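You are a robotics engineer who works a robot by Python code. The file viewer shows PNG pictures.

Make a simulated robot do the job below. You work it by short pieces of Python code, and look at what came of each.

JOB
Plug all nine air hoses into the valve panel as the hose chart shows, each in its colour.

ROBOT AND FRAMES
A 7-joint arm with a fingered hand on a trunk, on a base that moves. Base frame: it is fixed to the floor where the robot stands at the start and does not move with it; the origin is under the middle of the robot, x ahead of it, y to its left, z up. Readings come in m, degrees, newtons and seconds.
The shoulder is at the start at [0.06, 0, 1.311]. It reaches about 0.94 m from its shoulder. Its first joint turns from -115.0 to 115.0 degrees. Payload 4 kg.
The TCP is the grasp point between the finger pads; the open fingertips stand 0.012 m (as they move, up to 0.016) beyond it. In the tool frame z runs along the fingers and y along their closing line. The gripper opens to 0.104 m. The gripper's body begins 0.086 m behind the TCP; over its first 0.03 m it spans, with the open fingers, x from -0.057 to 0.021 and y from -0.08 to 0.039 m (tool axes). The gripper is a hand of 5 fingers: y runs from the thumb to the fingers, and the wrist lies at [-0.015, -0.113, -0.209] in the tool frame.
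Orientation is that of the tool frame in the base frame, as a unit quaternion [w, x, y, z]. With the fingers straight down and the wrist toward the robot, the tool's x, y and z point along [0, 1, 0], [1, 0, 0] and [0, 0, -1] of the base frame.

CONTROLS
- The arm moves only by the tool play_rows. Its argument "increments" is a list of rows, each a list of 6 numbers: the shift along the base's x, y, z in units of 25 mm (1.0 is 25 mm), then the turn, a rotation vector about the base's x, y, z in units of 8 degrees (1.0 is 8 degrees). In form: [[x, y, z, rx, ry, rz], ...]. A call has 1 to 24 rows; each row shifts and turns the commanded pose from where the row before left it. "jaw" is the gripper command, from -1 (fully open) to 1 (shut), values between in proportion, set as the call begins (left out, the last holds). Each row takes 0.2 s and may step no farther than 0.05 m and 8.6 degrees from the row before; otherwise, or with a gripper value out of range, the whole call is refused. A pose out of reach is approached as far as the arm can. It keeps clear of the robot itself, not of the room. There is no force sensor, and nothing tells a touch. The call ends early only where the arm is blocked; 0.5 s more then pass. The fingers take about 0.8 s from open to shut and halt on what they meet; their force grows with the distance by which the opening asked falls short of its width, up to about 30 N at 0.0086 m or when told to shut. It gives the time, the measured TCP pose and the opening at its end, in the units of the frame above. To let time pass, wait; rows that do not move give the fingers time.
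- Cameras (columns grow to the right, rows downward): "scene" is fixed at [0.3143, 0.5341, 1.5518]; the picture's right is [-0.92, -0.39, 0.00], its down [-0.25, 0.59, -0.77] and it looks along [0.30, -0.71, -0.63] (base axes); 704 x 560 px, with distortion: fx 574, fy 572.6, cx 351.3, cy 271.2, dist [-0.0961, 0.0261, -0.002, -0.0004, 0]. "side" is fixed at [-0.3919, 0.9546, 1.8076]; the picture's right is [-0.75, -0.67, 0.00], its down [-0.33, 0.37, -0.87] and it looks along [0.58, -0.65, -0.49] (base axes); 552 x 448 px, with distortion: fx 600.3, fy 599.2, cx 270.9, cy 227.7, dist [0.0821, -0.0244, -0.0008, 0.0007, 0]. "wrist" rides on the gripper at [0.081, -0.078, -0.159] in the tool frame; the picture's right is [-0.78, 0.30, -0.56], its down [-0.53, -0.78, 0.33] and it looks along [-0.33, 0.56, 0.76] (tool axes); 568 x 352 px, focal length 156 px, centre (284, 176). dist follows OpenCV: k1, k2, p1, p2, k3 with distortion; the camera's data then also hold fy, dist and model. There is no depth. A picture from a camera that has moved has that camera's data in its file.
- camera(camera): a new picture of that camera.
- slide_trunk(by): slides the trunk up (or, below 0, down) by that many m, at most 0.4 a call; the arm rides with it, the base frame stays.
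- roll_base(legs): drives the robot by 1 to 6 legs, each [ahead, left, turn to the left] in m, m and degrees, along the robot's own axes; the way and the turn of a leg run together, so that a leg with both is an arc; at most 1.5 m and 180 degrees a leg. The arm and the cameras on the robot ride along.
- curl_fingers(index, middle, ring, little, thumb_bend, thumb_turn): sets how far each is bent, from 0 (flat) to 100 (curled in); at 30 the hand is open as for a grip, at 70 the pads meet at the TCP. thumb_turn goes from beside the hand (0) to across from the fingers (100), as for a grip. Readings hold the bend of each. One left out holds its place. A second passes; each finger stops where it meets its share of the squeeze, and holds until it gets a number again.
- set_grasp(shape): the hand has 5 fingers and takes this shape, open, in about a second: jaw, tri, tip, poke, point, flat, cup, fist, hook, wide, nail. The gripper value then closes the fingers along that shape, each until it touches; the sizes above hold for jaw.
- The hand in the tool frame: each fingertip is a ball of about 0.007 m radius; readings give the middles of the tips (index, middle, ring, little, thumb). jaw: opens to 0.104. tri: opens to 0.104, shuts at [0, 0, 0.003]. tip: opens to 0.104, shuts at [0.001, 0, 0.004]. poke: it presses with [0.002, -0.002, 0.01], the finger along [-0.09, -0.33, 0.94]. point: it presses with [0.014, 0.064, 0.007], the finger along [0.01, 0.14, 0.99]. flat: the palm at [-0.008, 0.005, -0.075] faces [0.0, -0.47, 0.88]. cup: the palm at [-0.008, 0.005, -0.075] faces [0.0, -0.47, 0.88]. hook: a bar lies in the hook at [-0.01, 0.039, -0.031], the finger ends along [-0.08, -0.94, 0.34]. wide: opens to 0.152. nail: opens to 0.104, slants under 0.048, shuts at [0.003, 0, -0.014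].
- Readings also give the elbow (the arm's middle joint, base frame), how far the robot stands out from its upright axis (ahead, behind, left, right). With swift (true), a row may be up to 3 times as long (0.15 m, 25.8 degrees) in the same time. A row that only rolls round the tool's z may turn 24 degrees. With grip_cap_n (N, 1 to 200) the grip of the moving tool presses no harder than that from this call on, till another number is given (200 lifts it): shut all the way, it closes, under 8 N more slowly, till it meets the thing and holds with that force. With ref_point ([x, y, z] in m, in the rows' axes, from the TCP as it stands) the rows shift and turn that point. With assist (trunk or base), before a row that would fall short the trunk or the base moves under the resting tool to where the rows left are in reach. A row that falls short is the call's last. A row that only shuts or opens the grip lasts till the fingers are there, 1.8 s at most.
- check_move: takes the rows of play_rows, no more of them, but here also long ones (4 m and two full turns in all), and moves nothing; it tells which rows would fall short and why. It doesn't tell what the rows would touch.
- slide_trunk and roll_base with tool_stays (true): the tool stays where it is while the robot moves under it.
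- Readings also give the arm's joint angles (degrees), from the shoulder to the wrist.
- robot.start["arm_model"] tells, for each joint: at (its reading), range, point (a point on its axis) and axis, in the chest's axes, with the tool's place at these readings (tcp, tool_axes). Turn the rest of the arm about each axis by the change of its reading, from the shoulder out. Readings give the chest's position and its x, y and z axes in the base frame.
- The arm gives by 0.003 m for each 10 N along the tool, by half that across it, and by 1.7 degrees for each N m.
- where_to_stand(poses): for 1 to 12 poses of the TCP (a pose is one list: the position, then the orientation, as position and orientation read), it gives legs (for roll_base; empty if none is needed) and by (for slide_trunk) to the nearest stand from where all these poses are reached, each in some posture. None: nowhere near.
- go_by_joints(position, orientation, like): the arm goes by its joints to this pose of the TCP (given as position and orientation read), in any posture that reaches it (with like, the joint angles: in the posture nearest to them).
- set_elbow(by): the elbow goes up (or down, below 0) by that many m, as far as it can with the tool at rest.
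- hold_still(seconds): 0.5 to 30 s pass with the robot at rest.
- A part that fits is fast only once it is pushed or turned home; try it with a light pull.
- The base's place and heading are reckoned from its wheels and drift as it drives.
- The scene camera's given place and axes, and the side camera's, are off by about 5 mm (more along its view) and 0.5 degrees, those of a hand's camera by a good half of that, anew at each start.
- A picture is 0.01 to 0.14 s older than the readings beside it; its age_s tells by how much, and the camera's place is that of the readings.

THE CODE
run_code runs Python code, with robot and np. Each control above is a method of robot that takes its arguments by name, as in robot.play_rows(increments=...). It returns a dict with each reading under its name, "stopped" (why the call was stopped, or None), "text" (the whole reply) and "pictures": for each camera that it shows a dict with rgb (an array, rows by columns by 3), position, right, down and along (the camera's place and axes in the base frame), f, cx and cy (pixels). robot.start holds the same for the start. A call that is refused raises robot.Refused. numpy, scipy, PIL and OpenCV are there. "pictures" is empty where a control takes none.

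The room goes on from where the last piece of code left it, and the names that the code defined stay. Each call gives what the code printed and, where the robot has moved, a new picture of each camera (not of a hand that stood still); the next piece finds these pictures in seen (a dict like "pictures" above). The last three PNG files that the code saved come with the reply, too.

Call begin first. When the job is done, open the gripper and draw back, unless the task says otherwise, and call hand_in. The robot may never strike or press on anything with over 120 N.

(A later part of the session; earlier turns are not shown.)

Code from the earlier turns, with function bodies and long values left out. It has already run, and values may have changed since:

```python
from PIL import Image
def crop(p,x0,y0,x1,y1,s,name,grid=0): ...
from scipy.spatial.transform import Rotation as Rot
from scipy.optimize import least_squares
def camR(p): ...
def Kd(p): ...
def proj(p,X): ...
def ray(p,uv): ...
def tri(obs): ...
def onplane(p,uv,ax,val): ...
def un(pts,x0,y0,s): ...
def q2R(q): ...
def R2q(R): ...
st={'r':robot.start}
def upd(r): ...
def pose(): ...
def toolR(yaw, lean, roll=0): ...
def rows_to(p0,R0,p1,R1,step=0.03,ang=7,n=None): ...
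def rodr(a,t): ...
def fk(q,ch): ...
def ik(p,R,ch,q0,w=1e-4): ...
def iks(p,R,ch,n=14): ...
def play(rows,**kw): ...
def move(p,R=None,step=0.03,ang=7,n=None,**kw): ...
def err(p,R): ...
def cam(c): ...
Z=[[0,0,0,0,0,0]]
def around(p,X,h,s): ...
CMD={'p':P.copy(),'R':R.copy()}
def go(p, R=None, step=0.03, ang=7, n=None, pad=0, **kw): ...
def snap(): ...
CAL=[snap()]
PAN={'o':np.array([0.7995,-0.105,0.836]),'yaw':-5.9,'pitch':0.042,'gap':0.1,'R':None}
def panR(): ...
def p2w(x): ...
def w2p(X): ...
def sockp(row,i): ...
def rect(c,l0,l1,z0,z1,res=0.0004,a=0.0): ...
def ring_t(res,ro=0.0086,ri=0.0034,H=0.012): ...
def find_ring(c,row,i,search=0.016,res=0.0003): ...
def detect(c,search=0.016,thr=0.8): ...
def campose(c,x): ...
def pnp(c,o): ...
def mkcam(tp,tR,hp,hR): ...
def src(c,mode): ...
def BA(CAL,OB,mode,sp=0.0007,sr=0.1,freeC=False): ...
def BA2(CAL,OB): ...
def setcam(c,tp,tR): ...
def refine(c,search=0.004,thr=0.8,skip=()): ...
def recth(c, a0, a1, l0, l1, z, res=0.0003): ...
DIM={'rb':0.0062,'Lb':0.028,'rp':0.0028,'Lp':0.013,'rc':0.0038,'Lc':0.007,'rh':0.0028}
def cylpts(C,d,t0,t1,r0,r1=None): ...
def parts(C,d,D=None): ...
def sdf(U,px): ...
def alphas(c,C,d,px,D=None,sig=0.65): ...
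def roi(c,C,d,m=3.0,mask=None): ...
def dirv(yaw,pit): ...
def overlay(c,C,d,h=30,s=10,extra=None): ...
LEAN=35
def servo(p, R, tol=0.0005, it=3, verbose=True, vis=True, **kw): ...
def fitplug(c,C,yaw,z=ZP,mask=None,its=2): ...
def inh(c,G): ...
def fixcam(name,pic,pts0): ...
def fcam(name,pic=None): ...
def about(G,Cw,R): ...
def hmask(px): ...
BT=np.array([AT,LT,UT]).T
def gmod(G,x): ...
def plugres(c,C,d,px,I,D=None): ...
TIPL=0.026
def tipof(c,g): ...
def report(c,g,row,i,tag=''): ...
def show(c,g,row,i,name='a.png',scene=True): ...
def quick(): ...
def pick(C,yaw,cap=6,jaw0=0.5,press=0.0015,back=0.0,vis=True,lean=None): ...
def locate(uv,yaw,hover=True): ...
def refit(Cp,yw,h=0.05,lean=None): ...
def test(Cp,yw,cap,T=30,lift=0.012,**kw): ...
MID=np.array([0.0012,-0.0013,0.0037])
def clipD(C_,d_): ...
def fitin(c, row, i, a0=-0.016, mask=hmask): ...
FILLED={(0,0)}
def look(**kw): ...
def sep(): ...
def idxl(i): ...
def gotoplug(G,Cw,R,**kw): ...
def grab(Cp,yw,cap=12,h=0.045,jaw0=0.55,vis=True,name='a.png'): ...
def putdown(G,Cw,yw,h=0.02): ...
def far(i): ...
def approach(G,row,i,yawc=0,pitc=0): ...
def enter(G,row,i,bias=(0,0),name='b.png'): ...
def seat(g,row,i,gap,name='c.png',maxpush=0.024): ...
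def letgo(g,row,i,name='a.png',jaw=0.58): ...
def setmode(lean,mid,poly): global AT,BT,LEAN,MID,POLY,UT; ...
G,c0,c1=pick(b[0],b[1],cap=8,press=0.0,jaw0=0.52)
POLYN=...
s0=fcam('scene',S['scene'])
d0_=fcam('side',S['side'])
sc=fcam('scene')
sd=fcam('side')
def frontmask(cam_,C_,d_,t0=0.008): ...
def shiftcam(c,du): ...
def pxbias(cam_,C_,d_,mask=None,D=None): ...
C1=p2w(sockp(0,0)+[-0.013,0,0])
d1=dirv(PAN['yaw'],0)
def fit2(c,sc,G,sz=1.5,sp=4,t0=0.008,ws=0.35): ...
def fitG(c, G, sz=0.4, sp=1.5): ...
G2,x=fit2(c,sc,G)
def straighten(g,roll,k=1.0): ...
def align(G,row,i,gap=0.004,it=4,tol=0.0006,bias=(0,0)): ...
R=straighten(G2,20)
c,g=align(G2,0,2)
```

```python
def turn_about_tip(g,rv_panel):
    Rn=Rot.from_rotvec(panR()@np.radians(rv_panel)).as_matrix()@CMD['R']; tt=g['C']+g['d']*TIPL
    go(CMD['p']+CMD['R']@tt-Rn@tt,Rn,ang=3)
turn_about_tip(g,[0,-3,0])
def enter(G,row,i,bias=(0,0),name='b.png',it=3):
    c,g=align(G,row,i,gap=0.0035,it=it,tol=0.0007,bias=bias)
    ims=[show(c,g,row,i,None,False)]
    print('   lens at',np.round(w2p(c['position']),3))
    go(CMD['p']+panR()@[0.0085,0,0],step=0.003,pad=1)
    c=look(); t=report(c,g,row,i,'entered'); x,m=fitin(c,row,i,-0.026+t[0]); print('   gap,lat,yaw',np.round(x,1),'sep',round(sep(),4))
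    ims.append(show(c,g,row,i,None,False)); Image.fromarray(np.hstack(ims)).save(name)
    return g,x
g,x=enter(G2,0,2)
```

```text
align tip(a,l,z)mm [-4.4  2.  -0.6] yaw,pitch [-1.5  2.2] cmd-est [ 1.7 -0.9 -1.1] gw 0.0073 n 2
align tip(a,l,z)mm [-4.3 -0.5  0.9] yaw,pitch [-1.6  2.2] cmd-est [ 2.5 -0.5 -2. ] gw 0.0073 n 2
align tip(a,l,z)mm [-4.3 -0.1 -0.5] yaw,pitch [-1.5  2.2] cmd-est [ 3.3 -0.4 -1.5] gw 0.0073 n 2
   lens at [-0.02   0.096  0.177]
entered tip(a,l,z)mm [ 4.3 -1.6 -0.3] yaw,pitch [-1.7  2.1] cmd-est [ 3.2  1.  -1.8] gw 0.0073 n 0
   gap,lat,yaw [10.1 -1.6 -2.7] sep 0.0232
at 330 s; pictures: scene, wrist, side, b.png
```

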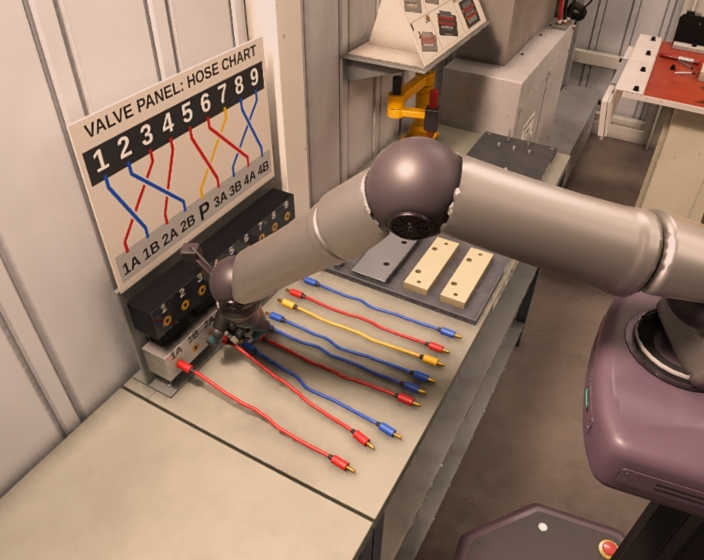

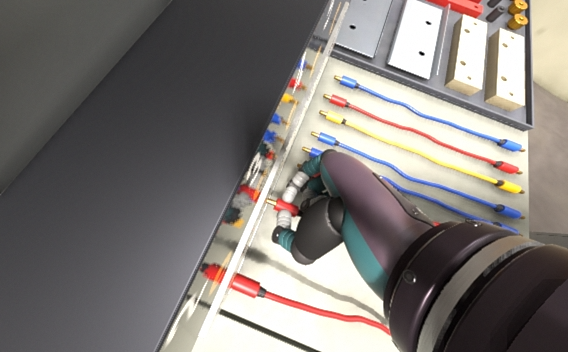

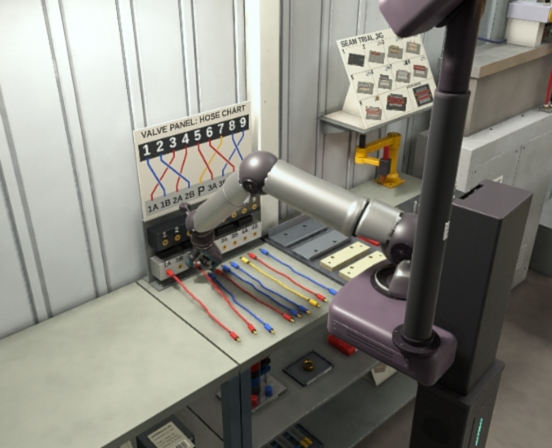

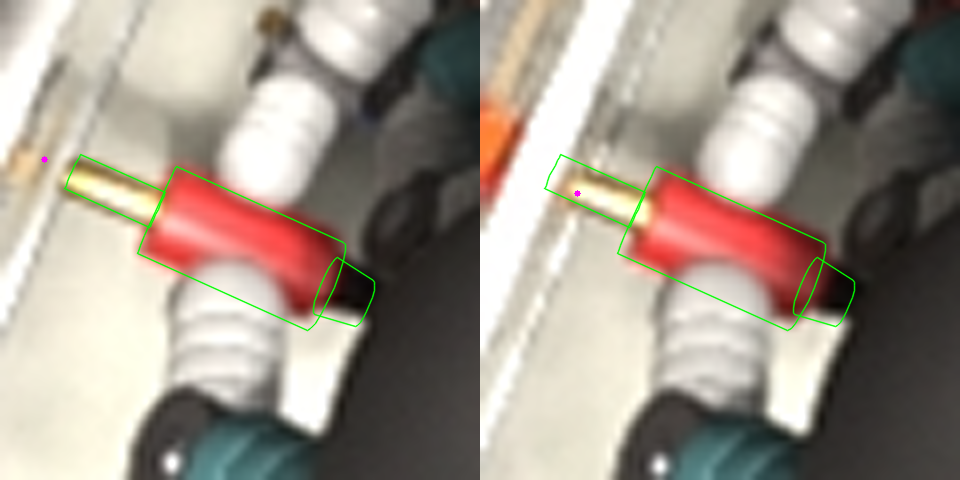

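```python
go(CMD['p']+panR()@[0.0,0.001,0])
def seat(g,row,i,gap,name='c.png',steps=(0.005,0.005,0.004,0.003,0.002,0.002,0.002,0.002),cap=20):
    tot=0;ims=[]
    for d in steps:
        go(CMD['p']+panR()@[d,0,0],step=0.002,pad=1,**({'jaw':1,'grip_cap_n':cap} if gap<7 else {})); tot+=d
        c=look(); report(c,g,row,i,'push'); x,m=fitin(c,row,i,-0.013-max(gap-d*500,0.5)/1000); g0=gap; gap=x[0]; print('   gap,lat,yaw',np.round(x,1),'sep',round(sep(),4))
        ims.append(overlay(c,*m,h=22,s=8))
        if gap<1.3 or sep()<0.016 or (gap>8.5 and g0-gap<1.5): break
    Image.fromarray(np.hstack(ims[-4:])).save(name)
    return gap
gap=seat(g,0,2,x[0])
```

```text
push tip(a,l,z)mm [ 7.7 -0.7 -0.2] yaw,pitch [-1.7  2.1] cmd-est [ 4.9  1.1 -1.8] gw 0.0076 n 0
   gap,lat,yaw [ 9.5 -0.8 -2.6] sep 0.0232
at 331 s; pictures: scene, wrist, side, c.png
```

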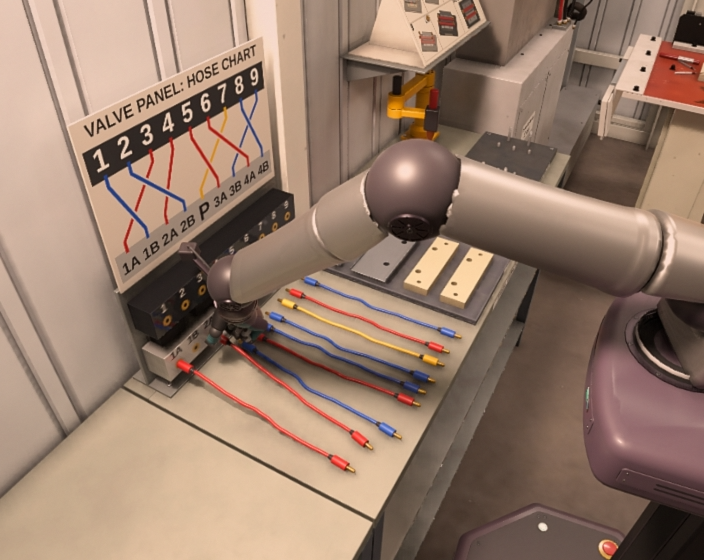

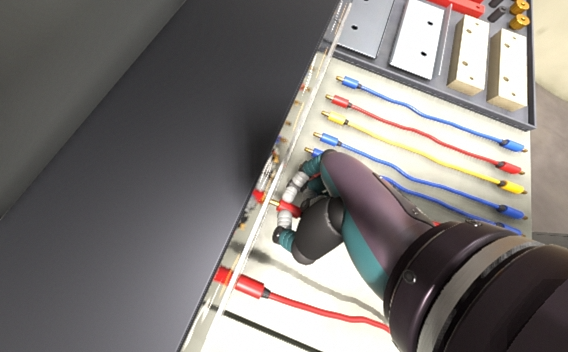

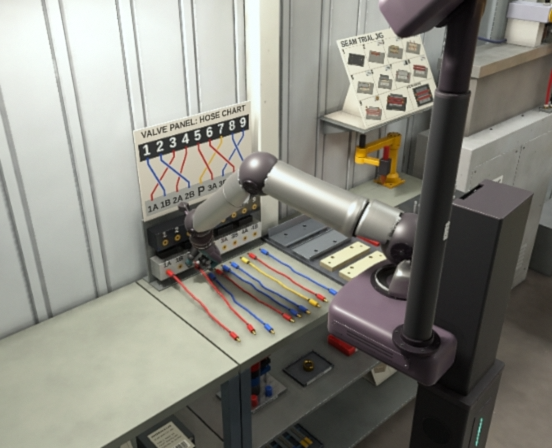

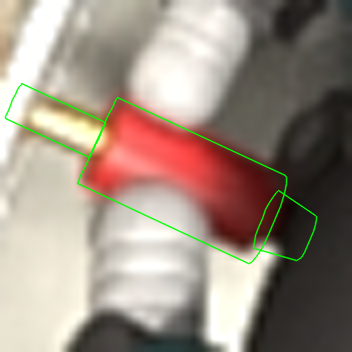

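```python
c=look(); x,m=fitin(c,0,2,-0.0225); sc=fcam('scene'); sd=fcam('side')
top=np.hstack([overlay(c,*m,h=24,s=10),overlay(sc,*m,h=24,s=10),overlay(sd,*m,h=24,s=10)])
go(CMD['p']+panR()@[-0.016,0,0],step=0.004,pad=1)
Gs=gmod(G2,np.array([-3,0,0,0,0]))
c=look(); g,x=fitG(c,Gs); print(x); report(c,g,0,2); print(c['tips'][[0,4]].ravel()); sc=fcam('scene'); sd=fcam('side'); m=inh(c,g)
Image.fromarray(np.vstack([top,np.hstack([overlay(c,*m,h=24,s=10),overlay(sc,*m,h=24,s=10),overlay(sd,*m,h=24,s=10)])])).save('a.png')
```

```text
[ 0.178   1.2374  0.     -6.0405  0.    ]
 tip(a,l,z)mm [-7.3 -0.1 -0.6] yaw,pitch [-5.6  0.8] cmd-est [ 1.1 -0.6 -1.8] gw 0.0067 n 2
[ 0.0043  0.0088 -0.0143  0.0016 -0.014  -0.015 ]
at 333 s; pictures: scene, wrist, side, a.png
```

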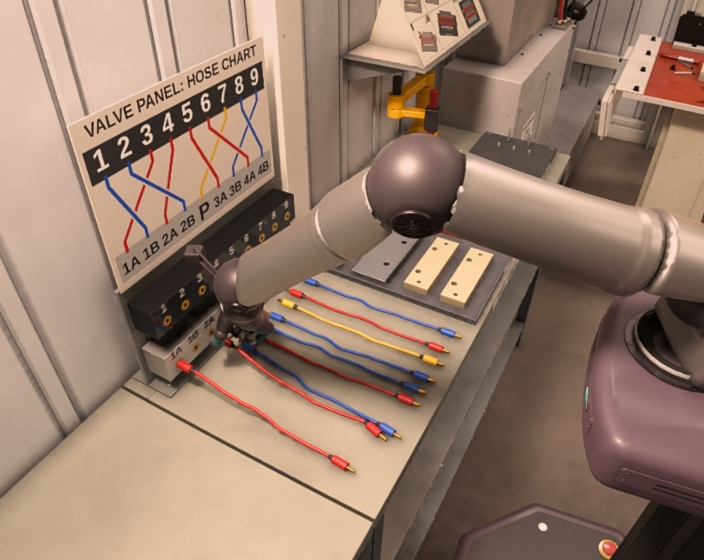

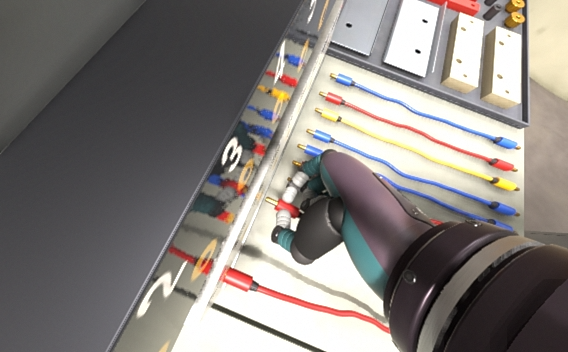

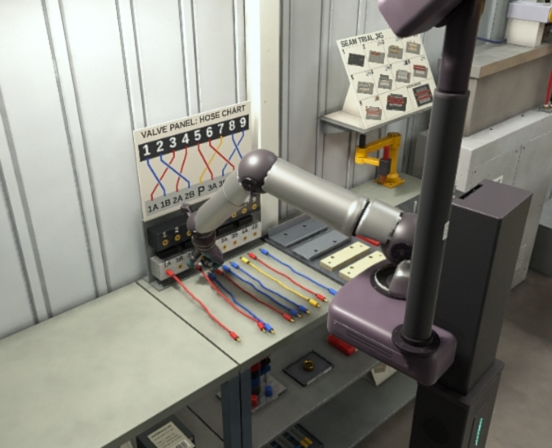

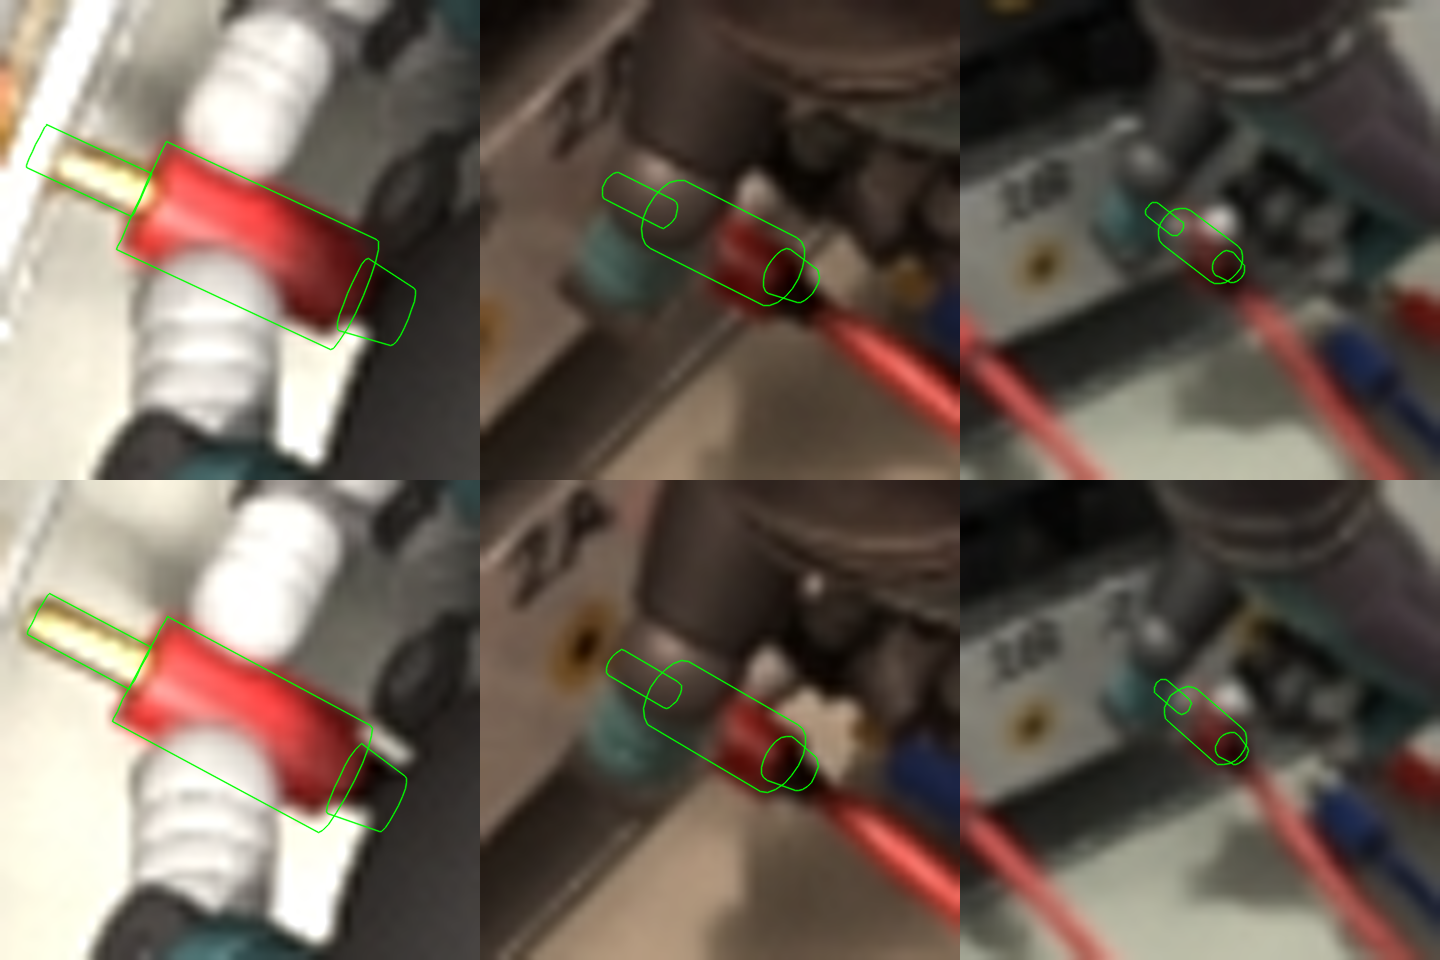

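```python
Gs=g
go(CMD['p']+panR()@[-0.015,0,0],step=0.008)
gotoplug(Gs,p2w(sockp(0,2)+[-0.06,0.005,0.0]),toolR(40,25,45),step=0.012,ang=6,pad=1); print(st['r']['joint angles'])
c=look(); sc=fcam('scene'); sd=fcam('side')
G3,x=fit2(c,sc,gmod(G,np.array([-3,2,0,-3,3])),sz=2,sp=10); print(x)
def gdesc(g):
    d=g['d']@BT; return np.round((g['C']-MID)@BT*1000,1),np.round(np.degrees([np.arctan2(d[1],d[0]),np.arcsin(d[2])]),1)
print(gdesc(G),gdesc(G2),gdesc(G3))
Image.fromarray(np.hstack([overlay(c,*inh(c,G3),h=24,s=10),overlay(shiftcam(sc,(0.1,-0.25)),*inh(c,G3),h=24,s=10),overlay(sd,*inh(c,G3),h=24,s=10)])).save('a.png')
```

```text
[19.6, 75.6, 26.1, 60.2, -10.0, 38.3, 59.5]
[ 0.9332  0.438  -2.2435 -1.1621  8.9336]
(array([ 0.9, -0.2, -1.8]), array([-0.3, -0.1])) (array([ 1.3,  1.8, -1.3]), array([-0.8,  3.4])) (array([-1.1,  2.2, -4. ]), array([-4.5, 11.8]))
at 336 s; pictures: scene, wrist, side, a.png
```

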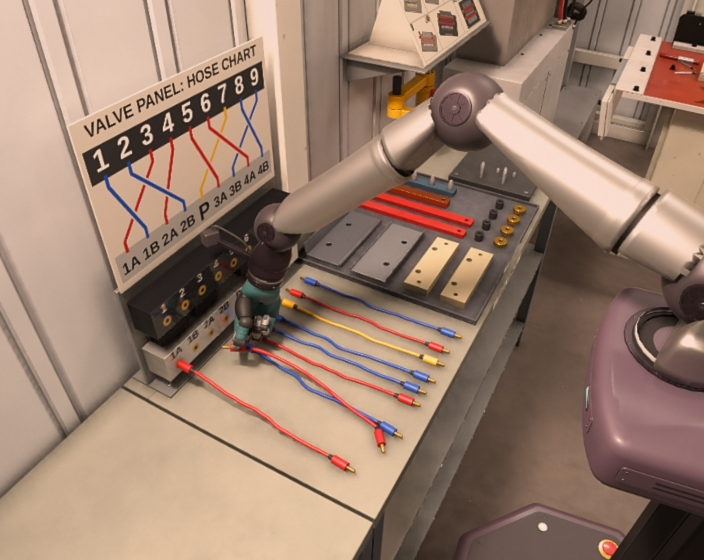

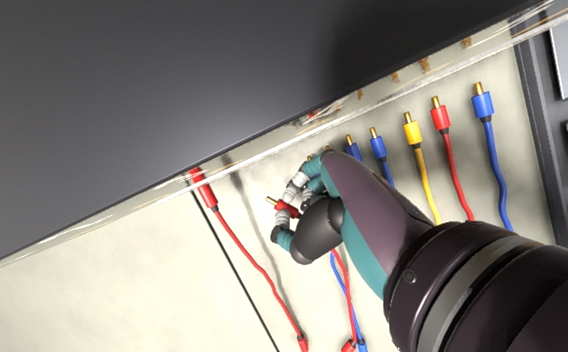

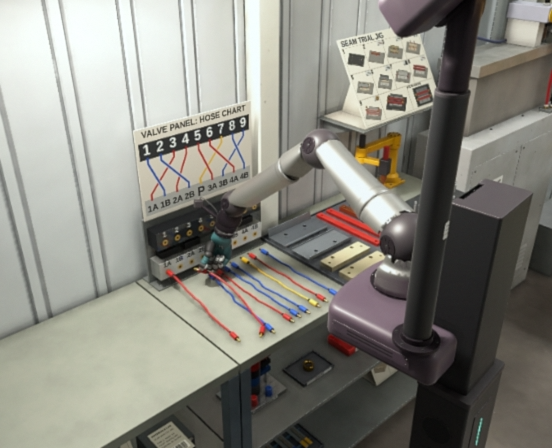

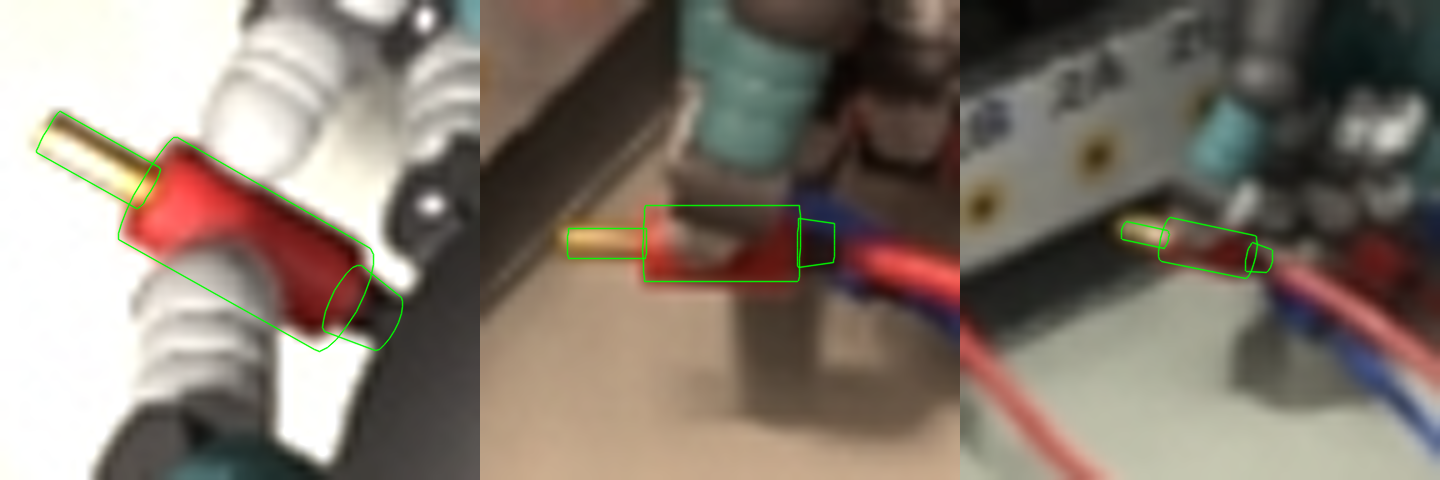

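```python
go(CMD['p']+panR()@[-0.005,0,0])
R=toolR(-6,22,0)
gotoplug(G3,p2w([-0.058,idxl(1.7),-0.025]),R,step=0.01,ang=6)
go(p2w([-0.058,idxl(1.7),-0.045])-R@MID,R,step=0.005,pad=1)
play(Z*3,jaw=0.5)
go(CMD['p']+[-0.005,0,0.05],step=0.012)
R=toolR(-6.1,32,0); P0=p2w([-0.075,idxl(2),0.0])-R@MID
go(P0,R,pad=1)
for d in [(0,0,0),(8,0,0),(8,0,0),(8,0,0),(-8,0,0),(-8,0,0),(8,0,0),(0,2,0),(8,0,0),(-8,0,0),(0,-2,0),(8,0,0),(-8,0,0),(0,0,2),(8,0,0),(-8,0,0),(0,0,-2),(8,0,0)]:
    go(CMD['p']+panR()@np.array(d)/1000,step=0.003,pad=1); c=look()
    print(d,'vis-cmd',np.round((c['ep']-CMD['p'])@panR()*1000,1),'read-cmd',np.round((c['tp']-CMD['p'])@panR()*1000,1),'avg-cmd',np.round((src(CAL[0] if 0 else dict(c,**{k:v for k,v in st['r']['pictures']['wrist'].items() if k!='rgb'}),'avg')[0]-CMD['p'])@panR()*1000,1),c['n'])
```

```text
Traceback (most recent call last):
  File "code52", line 12, in <module>
    print(d,'vis-cmd',np.round((c['ep']-CMD['p'])@panR()*1000,1),'read-cmd',np.round((c['tp']-CMD['p'])@panR()*1000,1),'avg-cmd',np.round((src(CAL[0] if 0 else dict(c,**{k:v for k,v in st['r']['pictures']['wrist'].items() if k!='rgb'}),'avg')[0]-CMD['p'])@panR()*1000,1),c['n'])
                                                                                                                                                                                         ~~~~~~~~~~~~~~~~~~~^^^^^^^^^
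KeyError: 'wrist'
at 346 s; pictures: scene, wrist, side
```

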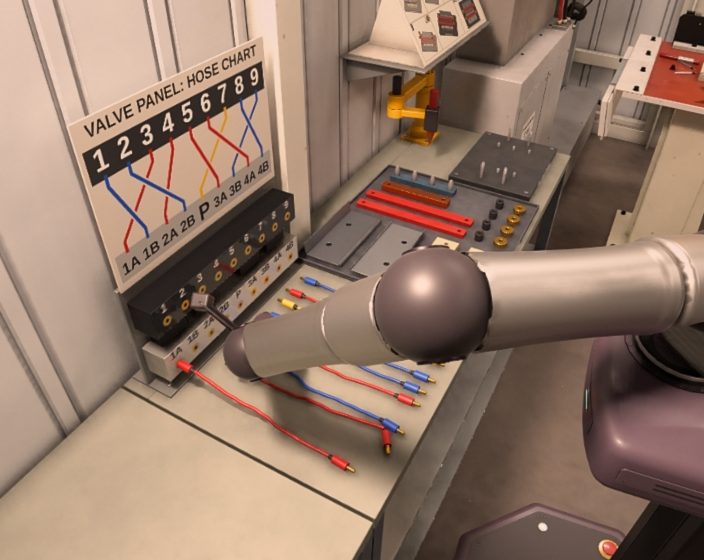

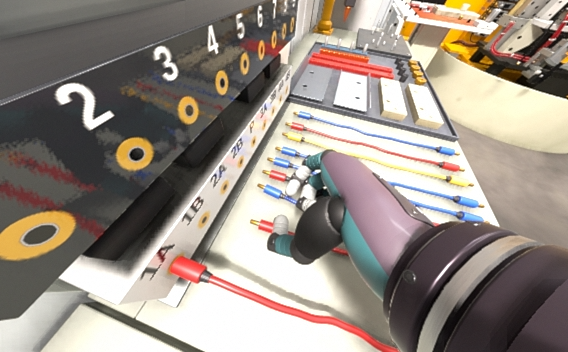

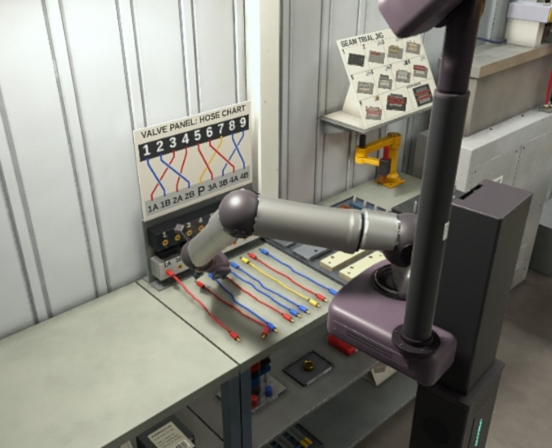

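```python
for d in [(0,0,0),(8,0,0),(8,0,0),(8,0,0),(-8,0,0),(-8,0,0),(8,0,0),(0,2,0),(8,0,0),(-8,0,0),(0,-2,0),(8,0,0),(-8,0,0),(0,0,2),(8,0,0),(-8,0,0),(0,0,-2),(8,0,0)]:
    go(CMD['p']+panR()@np.array(d)/1000,step=0.003,pad=1); s=snap(); c=refine(s,skip=FILLED)
    f=lambda p:np.round((p-CMD['p'])@panR()*1000,1)
    print(d,'vis',f(c['ep']),'read',f(s['tp']),'camdata',f(src(s,'cam')[0]),c['n'],st['r']['joint angles'][:3])
```

```text
(0, 0, 0) vis [-2.3 -0.6  2.3] read [-2.  -1.4  2.1] camdata [-2.5 -1.7  2.2] 15 [-40.0, 80.2, -40.2]
(8, 0, 0) vis [-1.8 -0.2  1.1] read [-2.4  0.1  1.2] camdata [-1.9 -0.9  1.8] 15 [-38.9, 80.9, -39.9]
(8, 0, 0) vis [-2.  -1.   1.5] read [-1.6 -0.6  1.1] camdata [-2.2 -0.8  0.3] 13 [-37.8, 81.3, -39.8]
(8, 0, 0) vis [-0.8 -0.5  1.4] read [-0.2 -0.5  2. ] camdata [-0.1 -0.4  2.7] 11 [-36.7, 81.9, -39.5]
(-8, 0, 0) vis [-0.4 -2.1  2. ] read [-0.4 -2.9  2. ] camdata [ 1.4 -2.1  2.1] 13 [-37.7, 81.3, -39.9]
(-8, 0, 0) vis [-0.9 -1.   2.2] read [-1.  -0.7  2.7] camdata [-1.  -0.3  2.2] 13 [-38.9, 80.8, -40.2]
(8, 0, 0) vis [-1.2 -0.5  2.8] read [-0.9 -0.5  2.5] camdata [-0.5 -0.7  3.5] 13 [-37.9, 81.2, -39.9]
(0, 2, 0) vis [-0.7 -0.7  2. ] read [0.2 0.1 2. ] camdata [-0.5 -0.6  2.1] 12 [-37.9, 81.4, -39.9]
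(8, 0, 0) vis [-0.6 -0.5  1.6] read [-0.3 -1.5  2. ] camdata [0.4 0.  2.7] 11 [-36.9, 82.0, -39.7]
(-8, 0, 0) vis [-0.8 -1.7  2. ] read [-0.2 -2.9  1.8] camdata [-1.  -2.4  1.9] 12 [-37.9, 81.4, -40.1]
(0, -2, 0) vis [-0.8 -1.5  1.2] read [ 0.3 -2.8  1.3] camdata [-0.4 -3.3  1.9] 12 [-37.8, 81.5, -40.1]
(8, 0, 0) vis [-1.3 -0.8  1.8] read [-0.2 -0.9  3.5] camdata [-1.3 -1.3  3.3] 11 [-36.6, 81.4, -39.1]
(-8, 0, 0) vis [-0.7 -1.3  1.6] read [-0.2 -1.6  2.6] camdata [ 0.5 -0.9  1.2] 12 [-37.5, 81.0, -39.4]
(0, 0, 2) vis [-0.9 -0.9  1.7] read [ 0.7 -1.8  1.4] camdata [ 0.1 -3.   1.7] 11 [-37.6, 80.7, -39.4]
(8, 0, 0) vis [-1.6 -1.2  3.1] read [-1.8 -0.2  2.9] camdata [-1.9 -2.   2.7] 11 [-36.7, 81.0, -39.3]
(-8, 0, 0) vis [-1.1 -1.2  2.2] read [-0.8 -0.1  1.8] camdata [-1.9 -1.   2.1] 12 [-37.7, 80.7, -39.5]
(0, 0, -2) vis [-1.1 -0.6  2.4] read [-0.7  0.1  2.1] camdata [-0.4 -1.7  2.2] 13 [-37.7, 80.9, -39.5]
(8, 0, 0) vis [-1.2 -0.5  1.9] read [-1.3 -1.6  1.8] camdata [-1.  -0.3  2.2] 11 [-36.7, 81.5, -39.3]
at 363 s; pictures: scene, wrist, side
```

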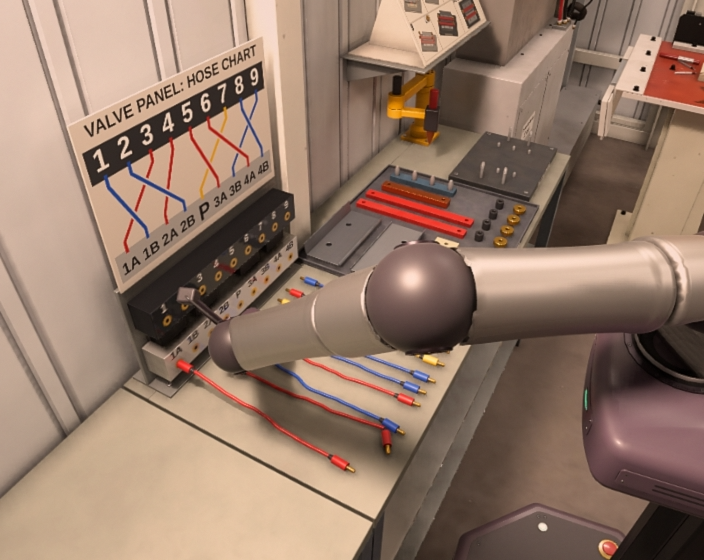

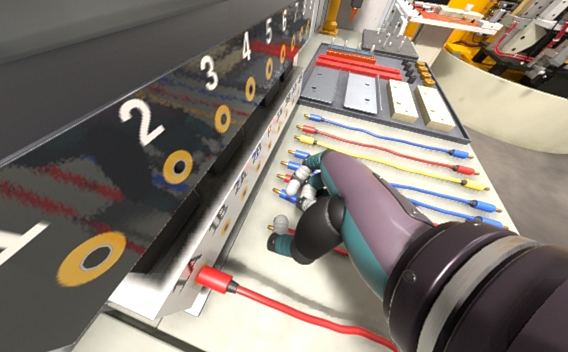

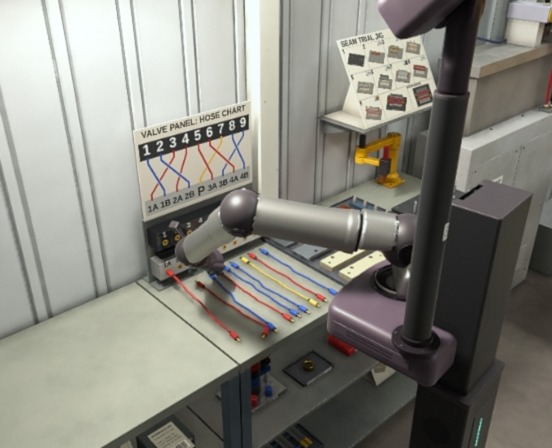

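```python
setmode(26,np.array([0.0022,-0.0013,-0.0147]),POLYN)
def grab(Cp,yw,cap=12,h=0.04,jaw0=0.52,vis=True,name='a.png',back=0.001):
    R=toolR(yw,LEAN); d=dirv(yw,0); l=np.cross([0,0,1],d)
    go(Cp-d*0.004+l*0.016+[0,0,h]-R@MID,R,jaw=jaw0,pad=1)
    c=look() if vis else quick(); b=fitplug(c,Cp,yw,mask=hmask); print(' refit',np.round((b[0]-Cp)*1000,1),round(b[1]-yw,1),round(b[2],2))
    G,c0,c1=pick(b[0],b[1],cap=cap,press=0.0,jaw0=jaw0,vis=vis,back=back)
    # the plug lay level on the bench: take its sideways place from the picture
    G,x=fitG(c1,G)
    go(CMD['p']+[0,0,0.015],step=0.006)
    c2=quick(); print(' lifted: sep',round(sep(),4),'fit',np.round(x,1))
    Image.fromarray(np.hstack([overlay(c,b[0],dirv(b[1],0),h=22,s=8)]+[overlay(k,*inh(k,G),h=22,s=8) for k in (c0,c1,c2)])).save(name)
    return G
def path(pts,pad=1,**kw):
    rows=[];p=CMD['p']
    for q in pts: rows+=rows_to(p,CMD['R'],q,CMD['R'],n=1); p=q
    r=play(rows+Z*pad,**kw); CMD['p']=np.array(p)
    if r.get('stopped'): CMD['p'],CMD['R']=pose()
    return r
def enter(G,row,i,bias=(0,0),name='b.png',it=2,rad=0.0016,depth=0.006):
    c,g=align(G,row,i,gap=0.0035,it=it,tol=0.001,bias=bias)
    t=w2p(tipof(c,g))-sockp(row,i)
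    ims=[show(c,g,row,i,None,False)]
    P0=CMD['p']+panR()@(np.array([0,bias[0],bias[1]])-t*[1,0.7,0.7])
    pts=[P0+panR()@[0.0005,0,0]]
    n=12
    for k in range(n):
        r_=rad*min(1,(k+1)/2)*min(1,(n-1-k)/2); ph=2*np.pi*k/6
        pts.append(P0+panR()@[0.001+(depth-0.001)*(k+1)/n,r_*np.cos(ph),r_*np.sin(ph)])
    path(pts)
    c=look(); t=report(c,g,row,i,'entered'); x,m=fitin(c,row,i,-0.026+t[0]-0.001); print('   gap,lat,yaw',np.round(x,1),'sep',round(sep(),4),'lens',np.round(w2p(c['position']),3))
    ims.append(show(c,g,row,i,None,False)); Image.fromarray(np.hstack(ims)).save(name)
    return g,x
def approach(G,row,i,roll=0):
    R=toolR(PAN['yaw'],LEAN,roll)
    gotoplug(G,p2w(sockp(row,i)+[-0.040,0,-0.001]),R,step=0.015)
    gotoplug(G,p2w(sockp(row,i)+[-0.031,0,-0.001]),R,step=0.005,pad=1)
go(p2w([-0.085,idxl(1.0),0.01])-R@MID,R,pad=1)
c=look(); b=fitplug(c,p2w([-0.058,idxl(1.7),-0.048]),-6,mask=hmask,its=3); print(b,w2p(b[0]))
Image.fromarray(overlay(c,b[0],dirv(b[1],0),h=50,s=8)).save('b.png')
```

```text
(array([ 0.7573, -0.0022,  0.7877]), np.float64(-5.037534357307098), np.float64(1.429539722794599)) [-0.0613  0.0978 -0.0483]
at 364 s; pictures: scene, wrist, side, b.png
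```

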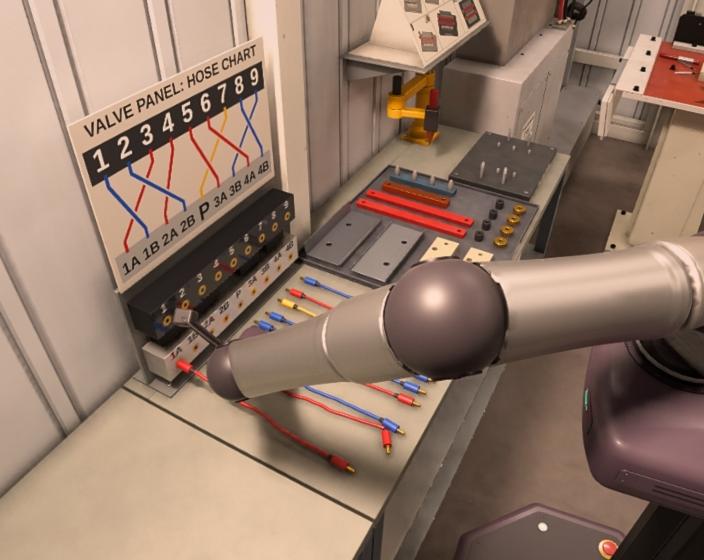

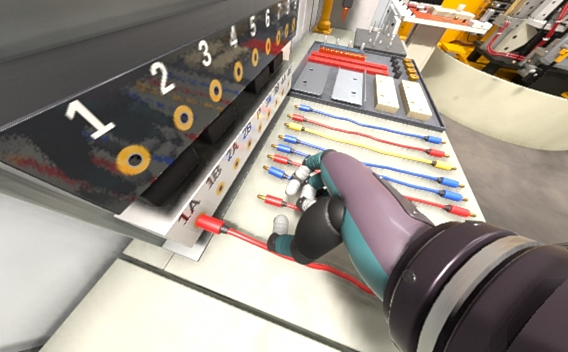

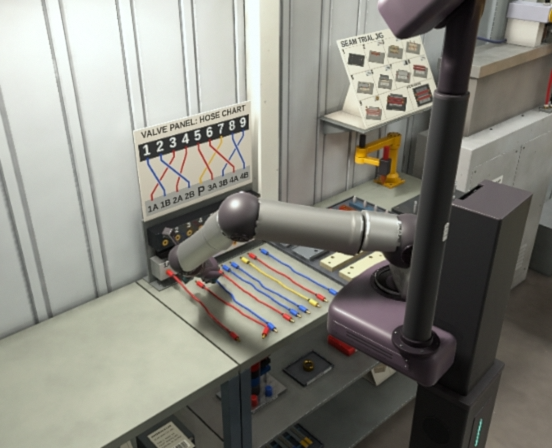

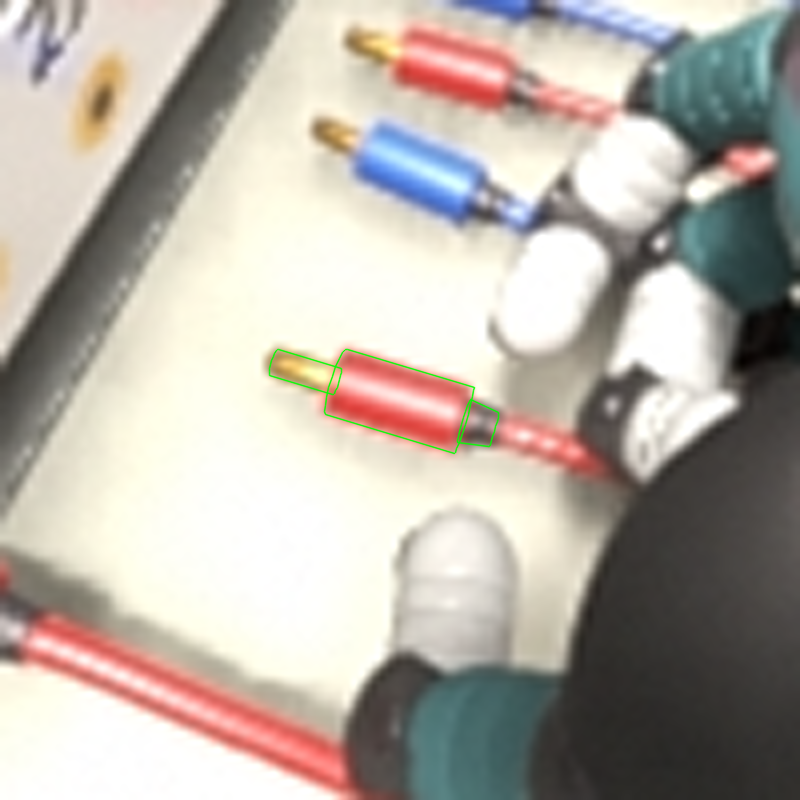

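```python
def grab(Cp,yw,cap=12,h=0.028,jaw0=0.52,vis=True,name='a.png',back=0.001):
    R=toolR(yw,LEAN); d=dirv(yw,0); l=np.cross([0,0,1],d)
    go(Cp-d*0.002+l*0.009+[0,0,h]-R@MID,R,jaw=jaw0,pad=1)
    c=look() if vis else quick(); b=fitplug(c,Cp,yw,mask=hmask); print(' refit',np.round((b[0]-Cp)*1000,1),round(b[1]-yw,1),round(b[2],2))
    G,c0,c1=pick(b[0],b[1],cap=cap,press=0.0,jaw0=jaw0,vis=vis,back=back)
    G,x=fitG(c1,G)
    go(CMD['p']+[0,0,0.015],step=0.006)
    c2=quick(); print(' lifted: sep',round(sep(),4),'fit',np.round(x,1))
    Image.fromarray(np.hstack([overlay(c,b[0],dirv(b[1],0),h=22,s=8)]+[overlay(k,*inh(k,G),h=22,s=8) for k in (c0,c1,c2)])).save(name)
    return G
def pick(C,yaw,cap=6,jaw0=0.5,press=0.0015,back=0.0,vis=True,lean=None):
    R=toolR(yaw,LEAN if lean is None else lean); d=dirv(yaw,0); C=np.array(C); Cg=C-d*back
    lk=look if vis else quick
    go(Cg+[0,0,0.018]-R@MID,R,step=0.01,pad=1,jaw=jaw0)
    c=lk(); e=Cg+[0,0,0.018]-R@MID-c['ep']
    go(CMD['p']+e+[0,0,-0.012],step=0.006,pad=1)
    c=lk(); e2=Cg+[0,0,0.006]-R@MID-c['ep']; print(' pick err',np.round(e2*1000,1))
    go(CMD['p']+e2*0.7+[0,0,-0.0048-press],step=0.003,pad=1)
    c0=lk(); print(' at bench: mid-plug mm',np.round((c0['ep']+R@MID-C)*1000,1),'cmd-est',np.round((CMD['p']-c0['ep'])*1000,1))
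    r=play(Z*2,jaw=1,grip_cap_n=cap)
    c1=lk(); G={'C':c1['eR'].T@(C-c1['ep']),'d':c1['eR'].T@d}
    print(' closed',c1['tips'][0],c1['tips'][4],'plug-MID (f,l,u)',np.round((G['C']-MID)@BT*1000,1))
    return G,c0,c1
G=grab(b[0],b[1]); t0=st['r']['t']
approach(G,0,2)
g,x=enter(G,0,2); print(st['r']['t']-t0)
```

```text
refit [ 0.2 -0.1  0. ] 0.0 1.34
 pick err [0.6 1.2 0.9]
 at bench: mid-plug mm [-0.8  0.1  0.6] cmd-est [ 0.1  1.8 -2.1]
 closed [ 0.003   0.0097 -0.0147] [ 0.0029 -0.0136 -0.0162] plug-MID (f,l,u) [ 1.1 -0.3 -0.1]
 lifted: sep 0.0243 fit [0.4 0.1 0.  0.7 0. ]
align tip(a,l,z)mm [-4.7  0.2  0.8] yaw,pitch [ 1.4 -0.1] cmd-est [ 0.5  0.7 -1.9] gw 0.0084 n 3
entered tip(a,l,z)mm [ 5.8 -0.3  2.3] yaw,pitch [ 1.4 -0. ] cmd-est [ 0.7  1.  -3.9] gw 0.0082 n 0
   gap,lat,yaw [ 9.1 -3.5 -7.6] sep 0.0234 lens [-0.014  0.156  0.165]
6.600000000000023
at 379 s; pictures: scene, wrist, side, a.png, b.png
```

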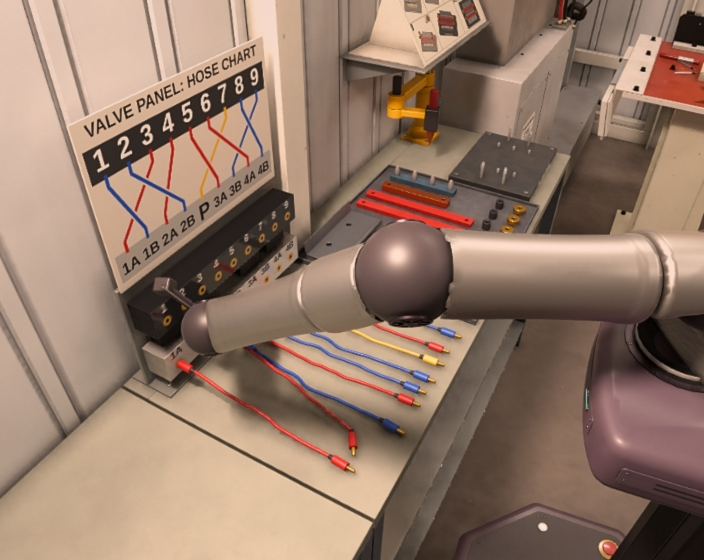

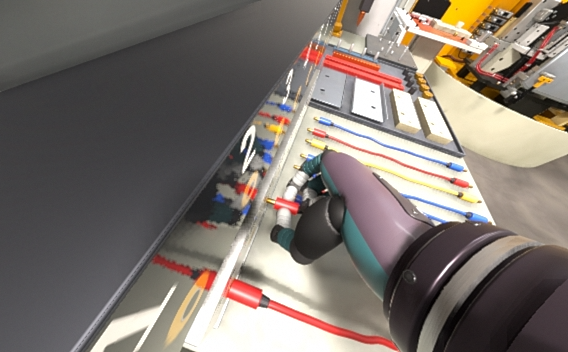

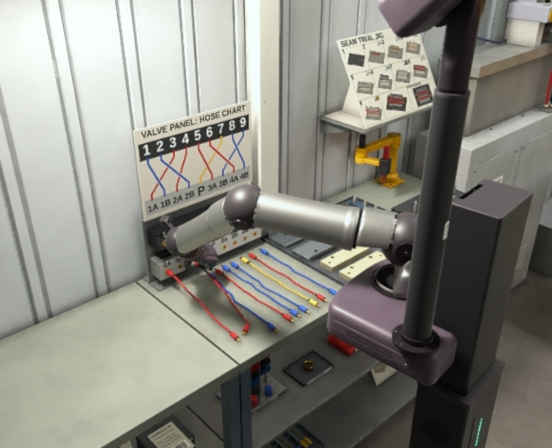

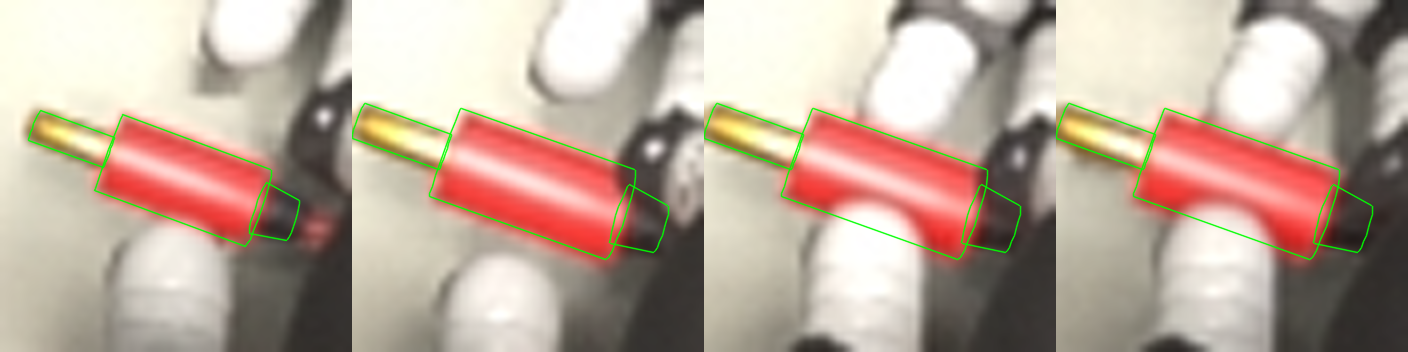

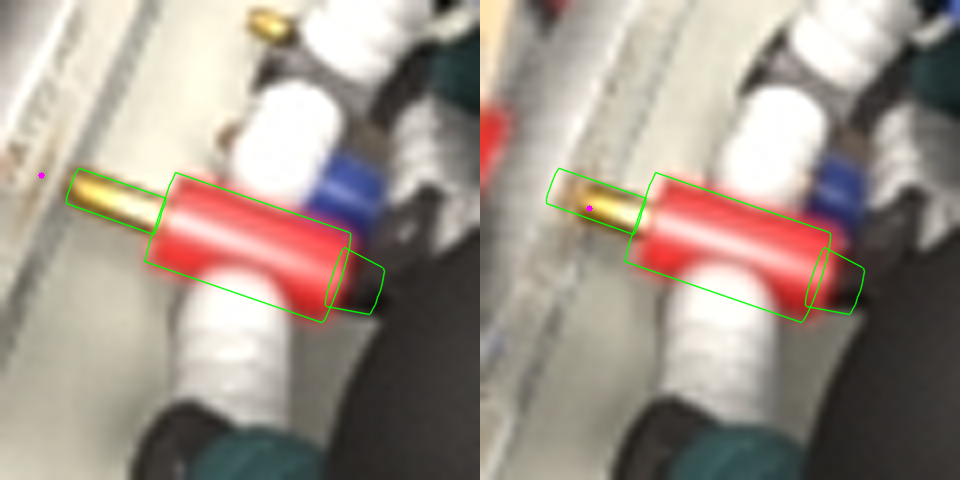

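```python
def fitax(c,g):
    # in-hand fit with the pin clipped at the face; returns gap in mm
    full=lambda x:np.array([x[0],x[1],0,x[2],0]); x=np.array([-1.,0,0])
    for it in range(2):
        m=inh(c,gmod(g,full(x))); px,I=roi(c,*m,m=2.5,mask=hmask)
        k=sdf(proj(c,parts(*m)[1]),px)<3; px=px[k];I=I[k]
        def f(x):
            m=inh(c,gmod(g,full(x))); return np.r_[plugres(c,*m,px,I,clipD(*m))*0.25,x[2]/3]
        x=least_squares(f,x,loss='soft_l1',f_scale=0.5,max_nfev=20,x_scale=[1,1,4]).x
    gg=gmod(g,full(x)); C_,d_=inh(c,gg); return -w2p(C_+d_*0.013)[0]*1000,x,gg
def pushstep(g,row,i,d,dl=0,dz=0,**kw):
    go(CMD['p']+panR()@[d,dl,dz],step=0.002,pad=1,**kw); c=look(); report(c,g,row,i,'push'); gap,x,gg=fitax(c,g); print('   gap',round(gap,1),'slip',np.round(x,1),'sep',round(sep(),4)); return gap,overlay(c,*inh(c,gg),h=24,s=8,extra=[p2w(sockp(row,i))]),gg
c=look(); print(fitax(c,g)[:2])
gap,im,gg=pushstep(g,0,2,0.004,jaw=1,grip_cap_n=18)
Image.fromarray(im).save('a.png')
```

```text
(np.float64(8.655130239715954), array([-1.3868, -0.3693,  2.4684]))
push tip(a,l,z)mm [ 8.9 -0.9  1.5] yaw,pitch [1.3 0. ] cmd-est [ 1.6  1.6 -3. ] gw 0.0064 n 0
   gap 5.2 slip [-1.   0.2  1.9] sep 0.0227
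at 379 s; pictures: scene, wrist, side, a.png
```

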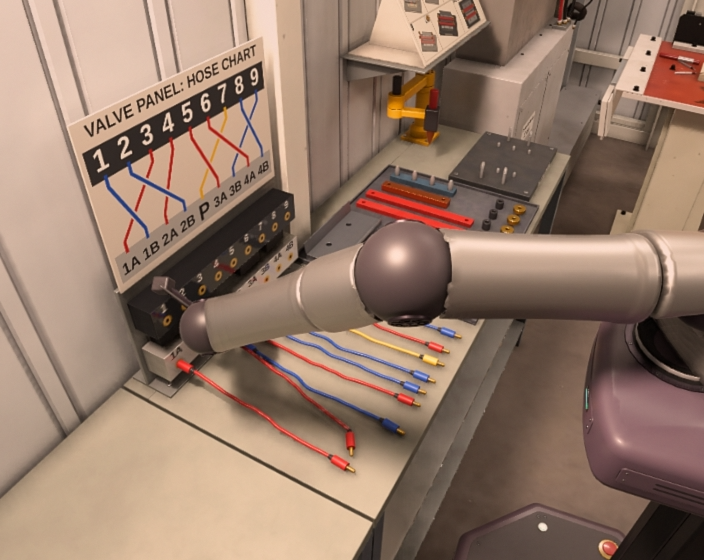

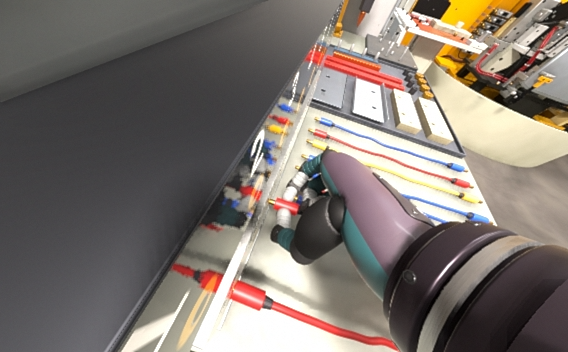

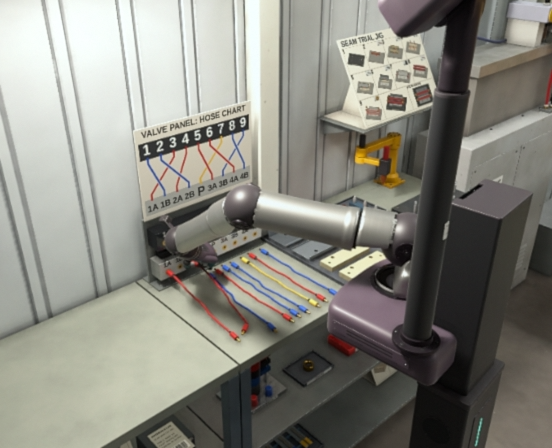

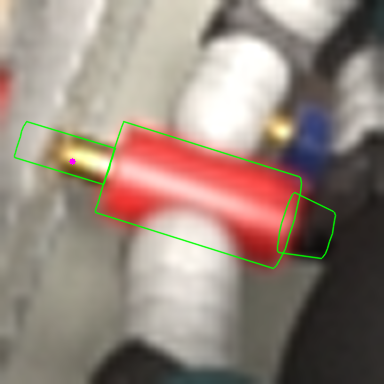

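```python
ims=[]
for d in (0.004,0.003,0.003,0.002,0.002):
    gap,im,gg=pushstep(g,0,2,d,jaw=1,grip_cap_n=22); ims.append(im)
    if gap<0.8: break
Image.fromarray(np.hstack(ims[-4:])).save('a.png')
```

```text
push tip(a,l,z)mm [ 9.9 -1.1  0.9] yaw,pitch [ 1.2 -0.1] cmd-est [ 4.5  1.8 -2.5] gw 0.0064 n 0
   gap 5.0 slip [-1.9  0.1  1.5] sep 0.022
push tip(a,l,z)mm [12.6 -0.9  1.4] yaw,pitch [ 1.3 -0. ] cmd-est [ 4.8  1.6 -3. ] gw 0.0065 n 0
   gap 2.8 slip [-2.4  0.1  2.4] sep 0.022
push tip(a,l,z)mm [16.  -0.6  0.7] yaw,pitch [ 1.3 -0. ] cmd-est [ 4.4  1.3 -2.3] gw 0.0065 n 0
   gap -0.8 slip [-2.2  0.1  1.2] sep 0.022
at 382 s; pictures: scene, wrist, side, a.png
```

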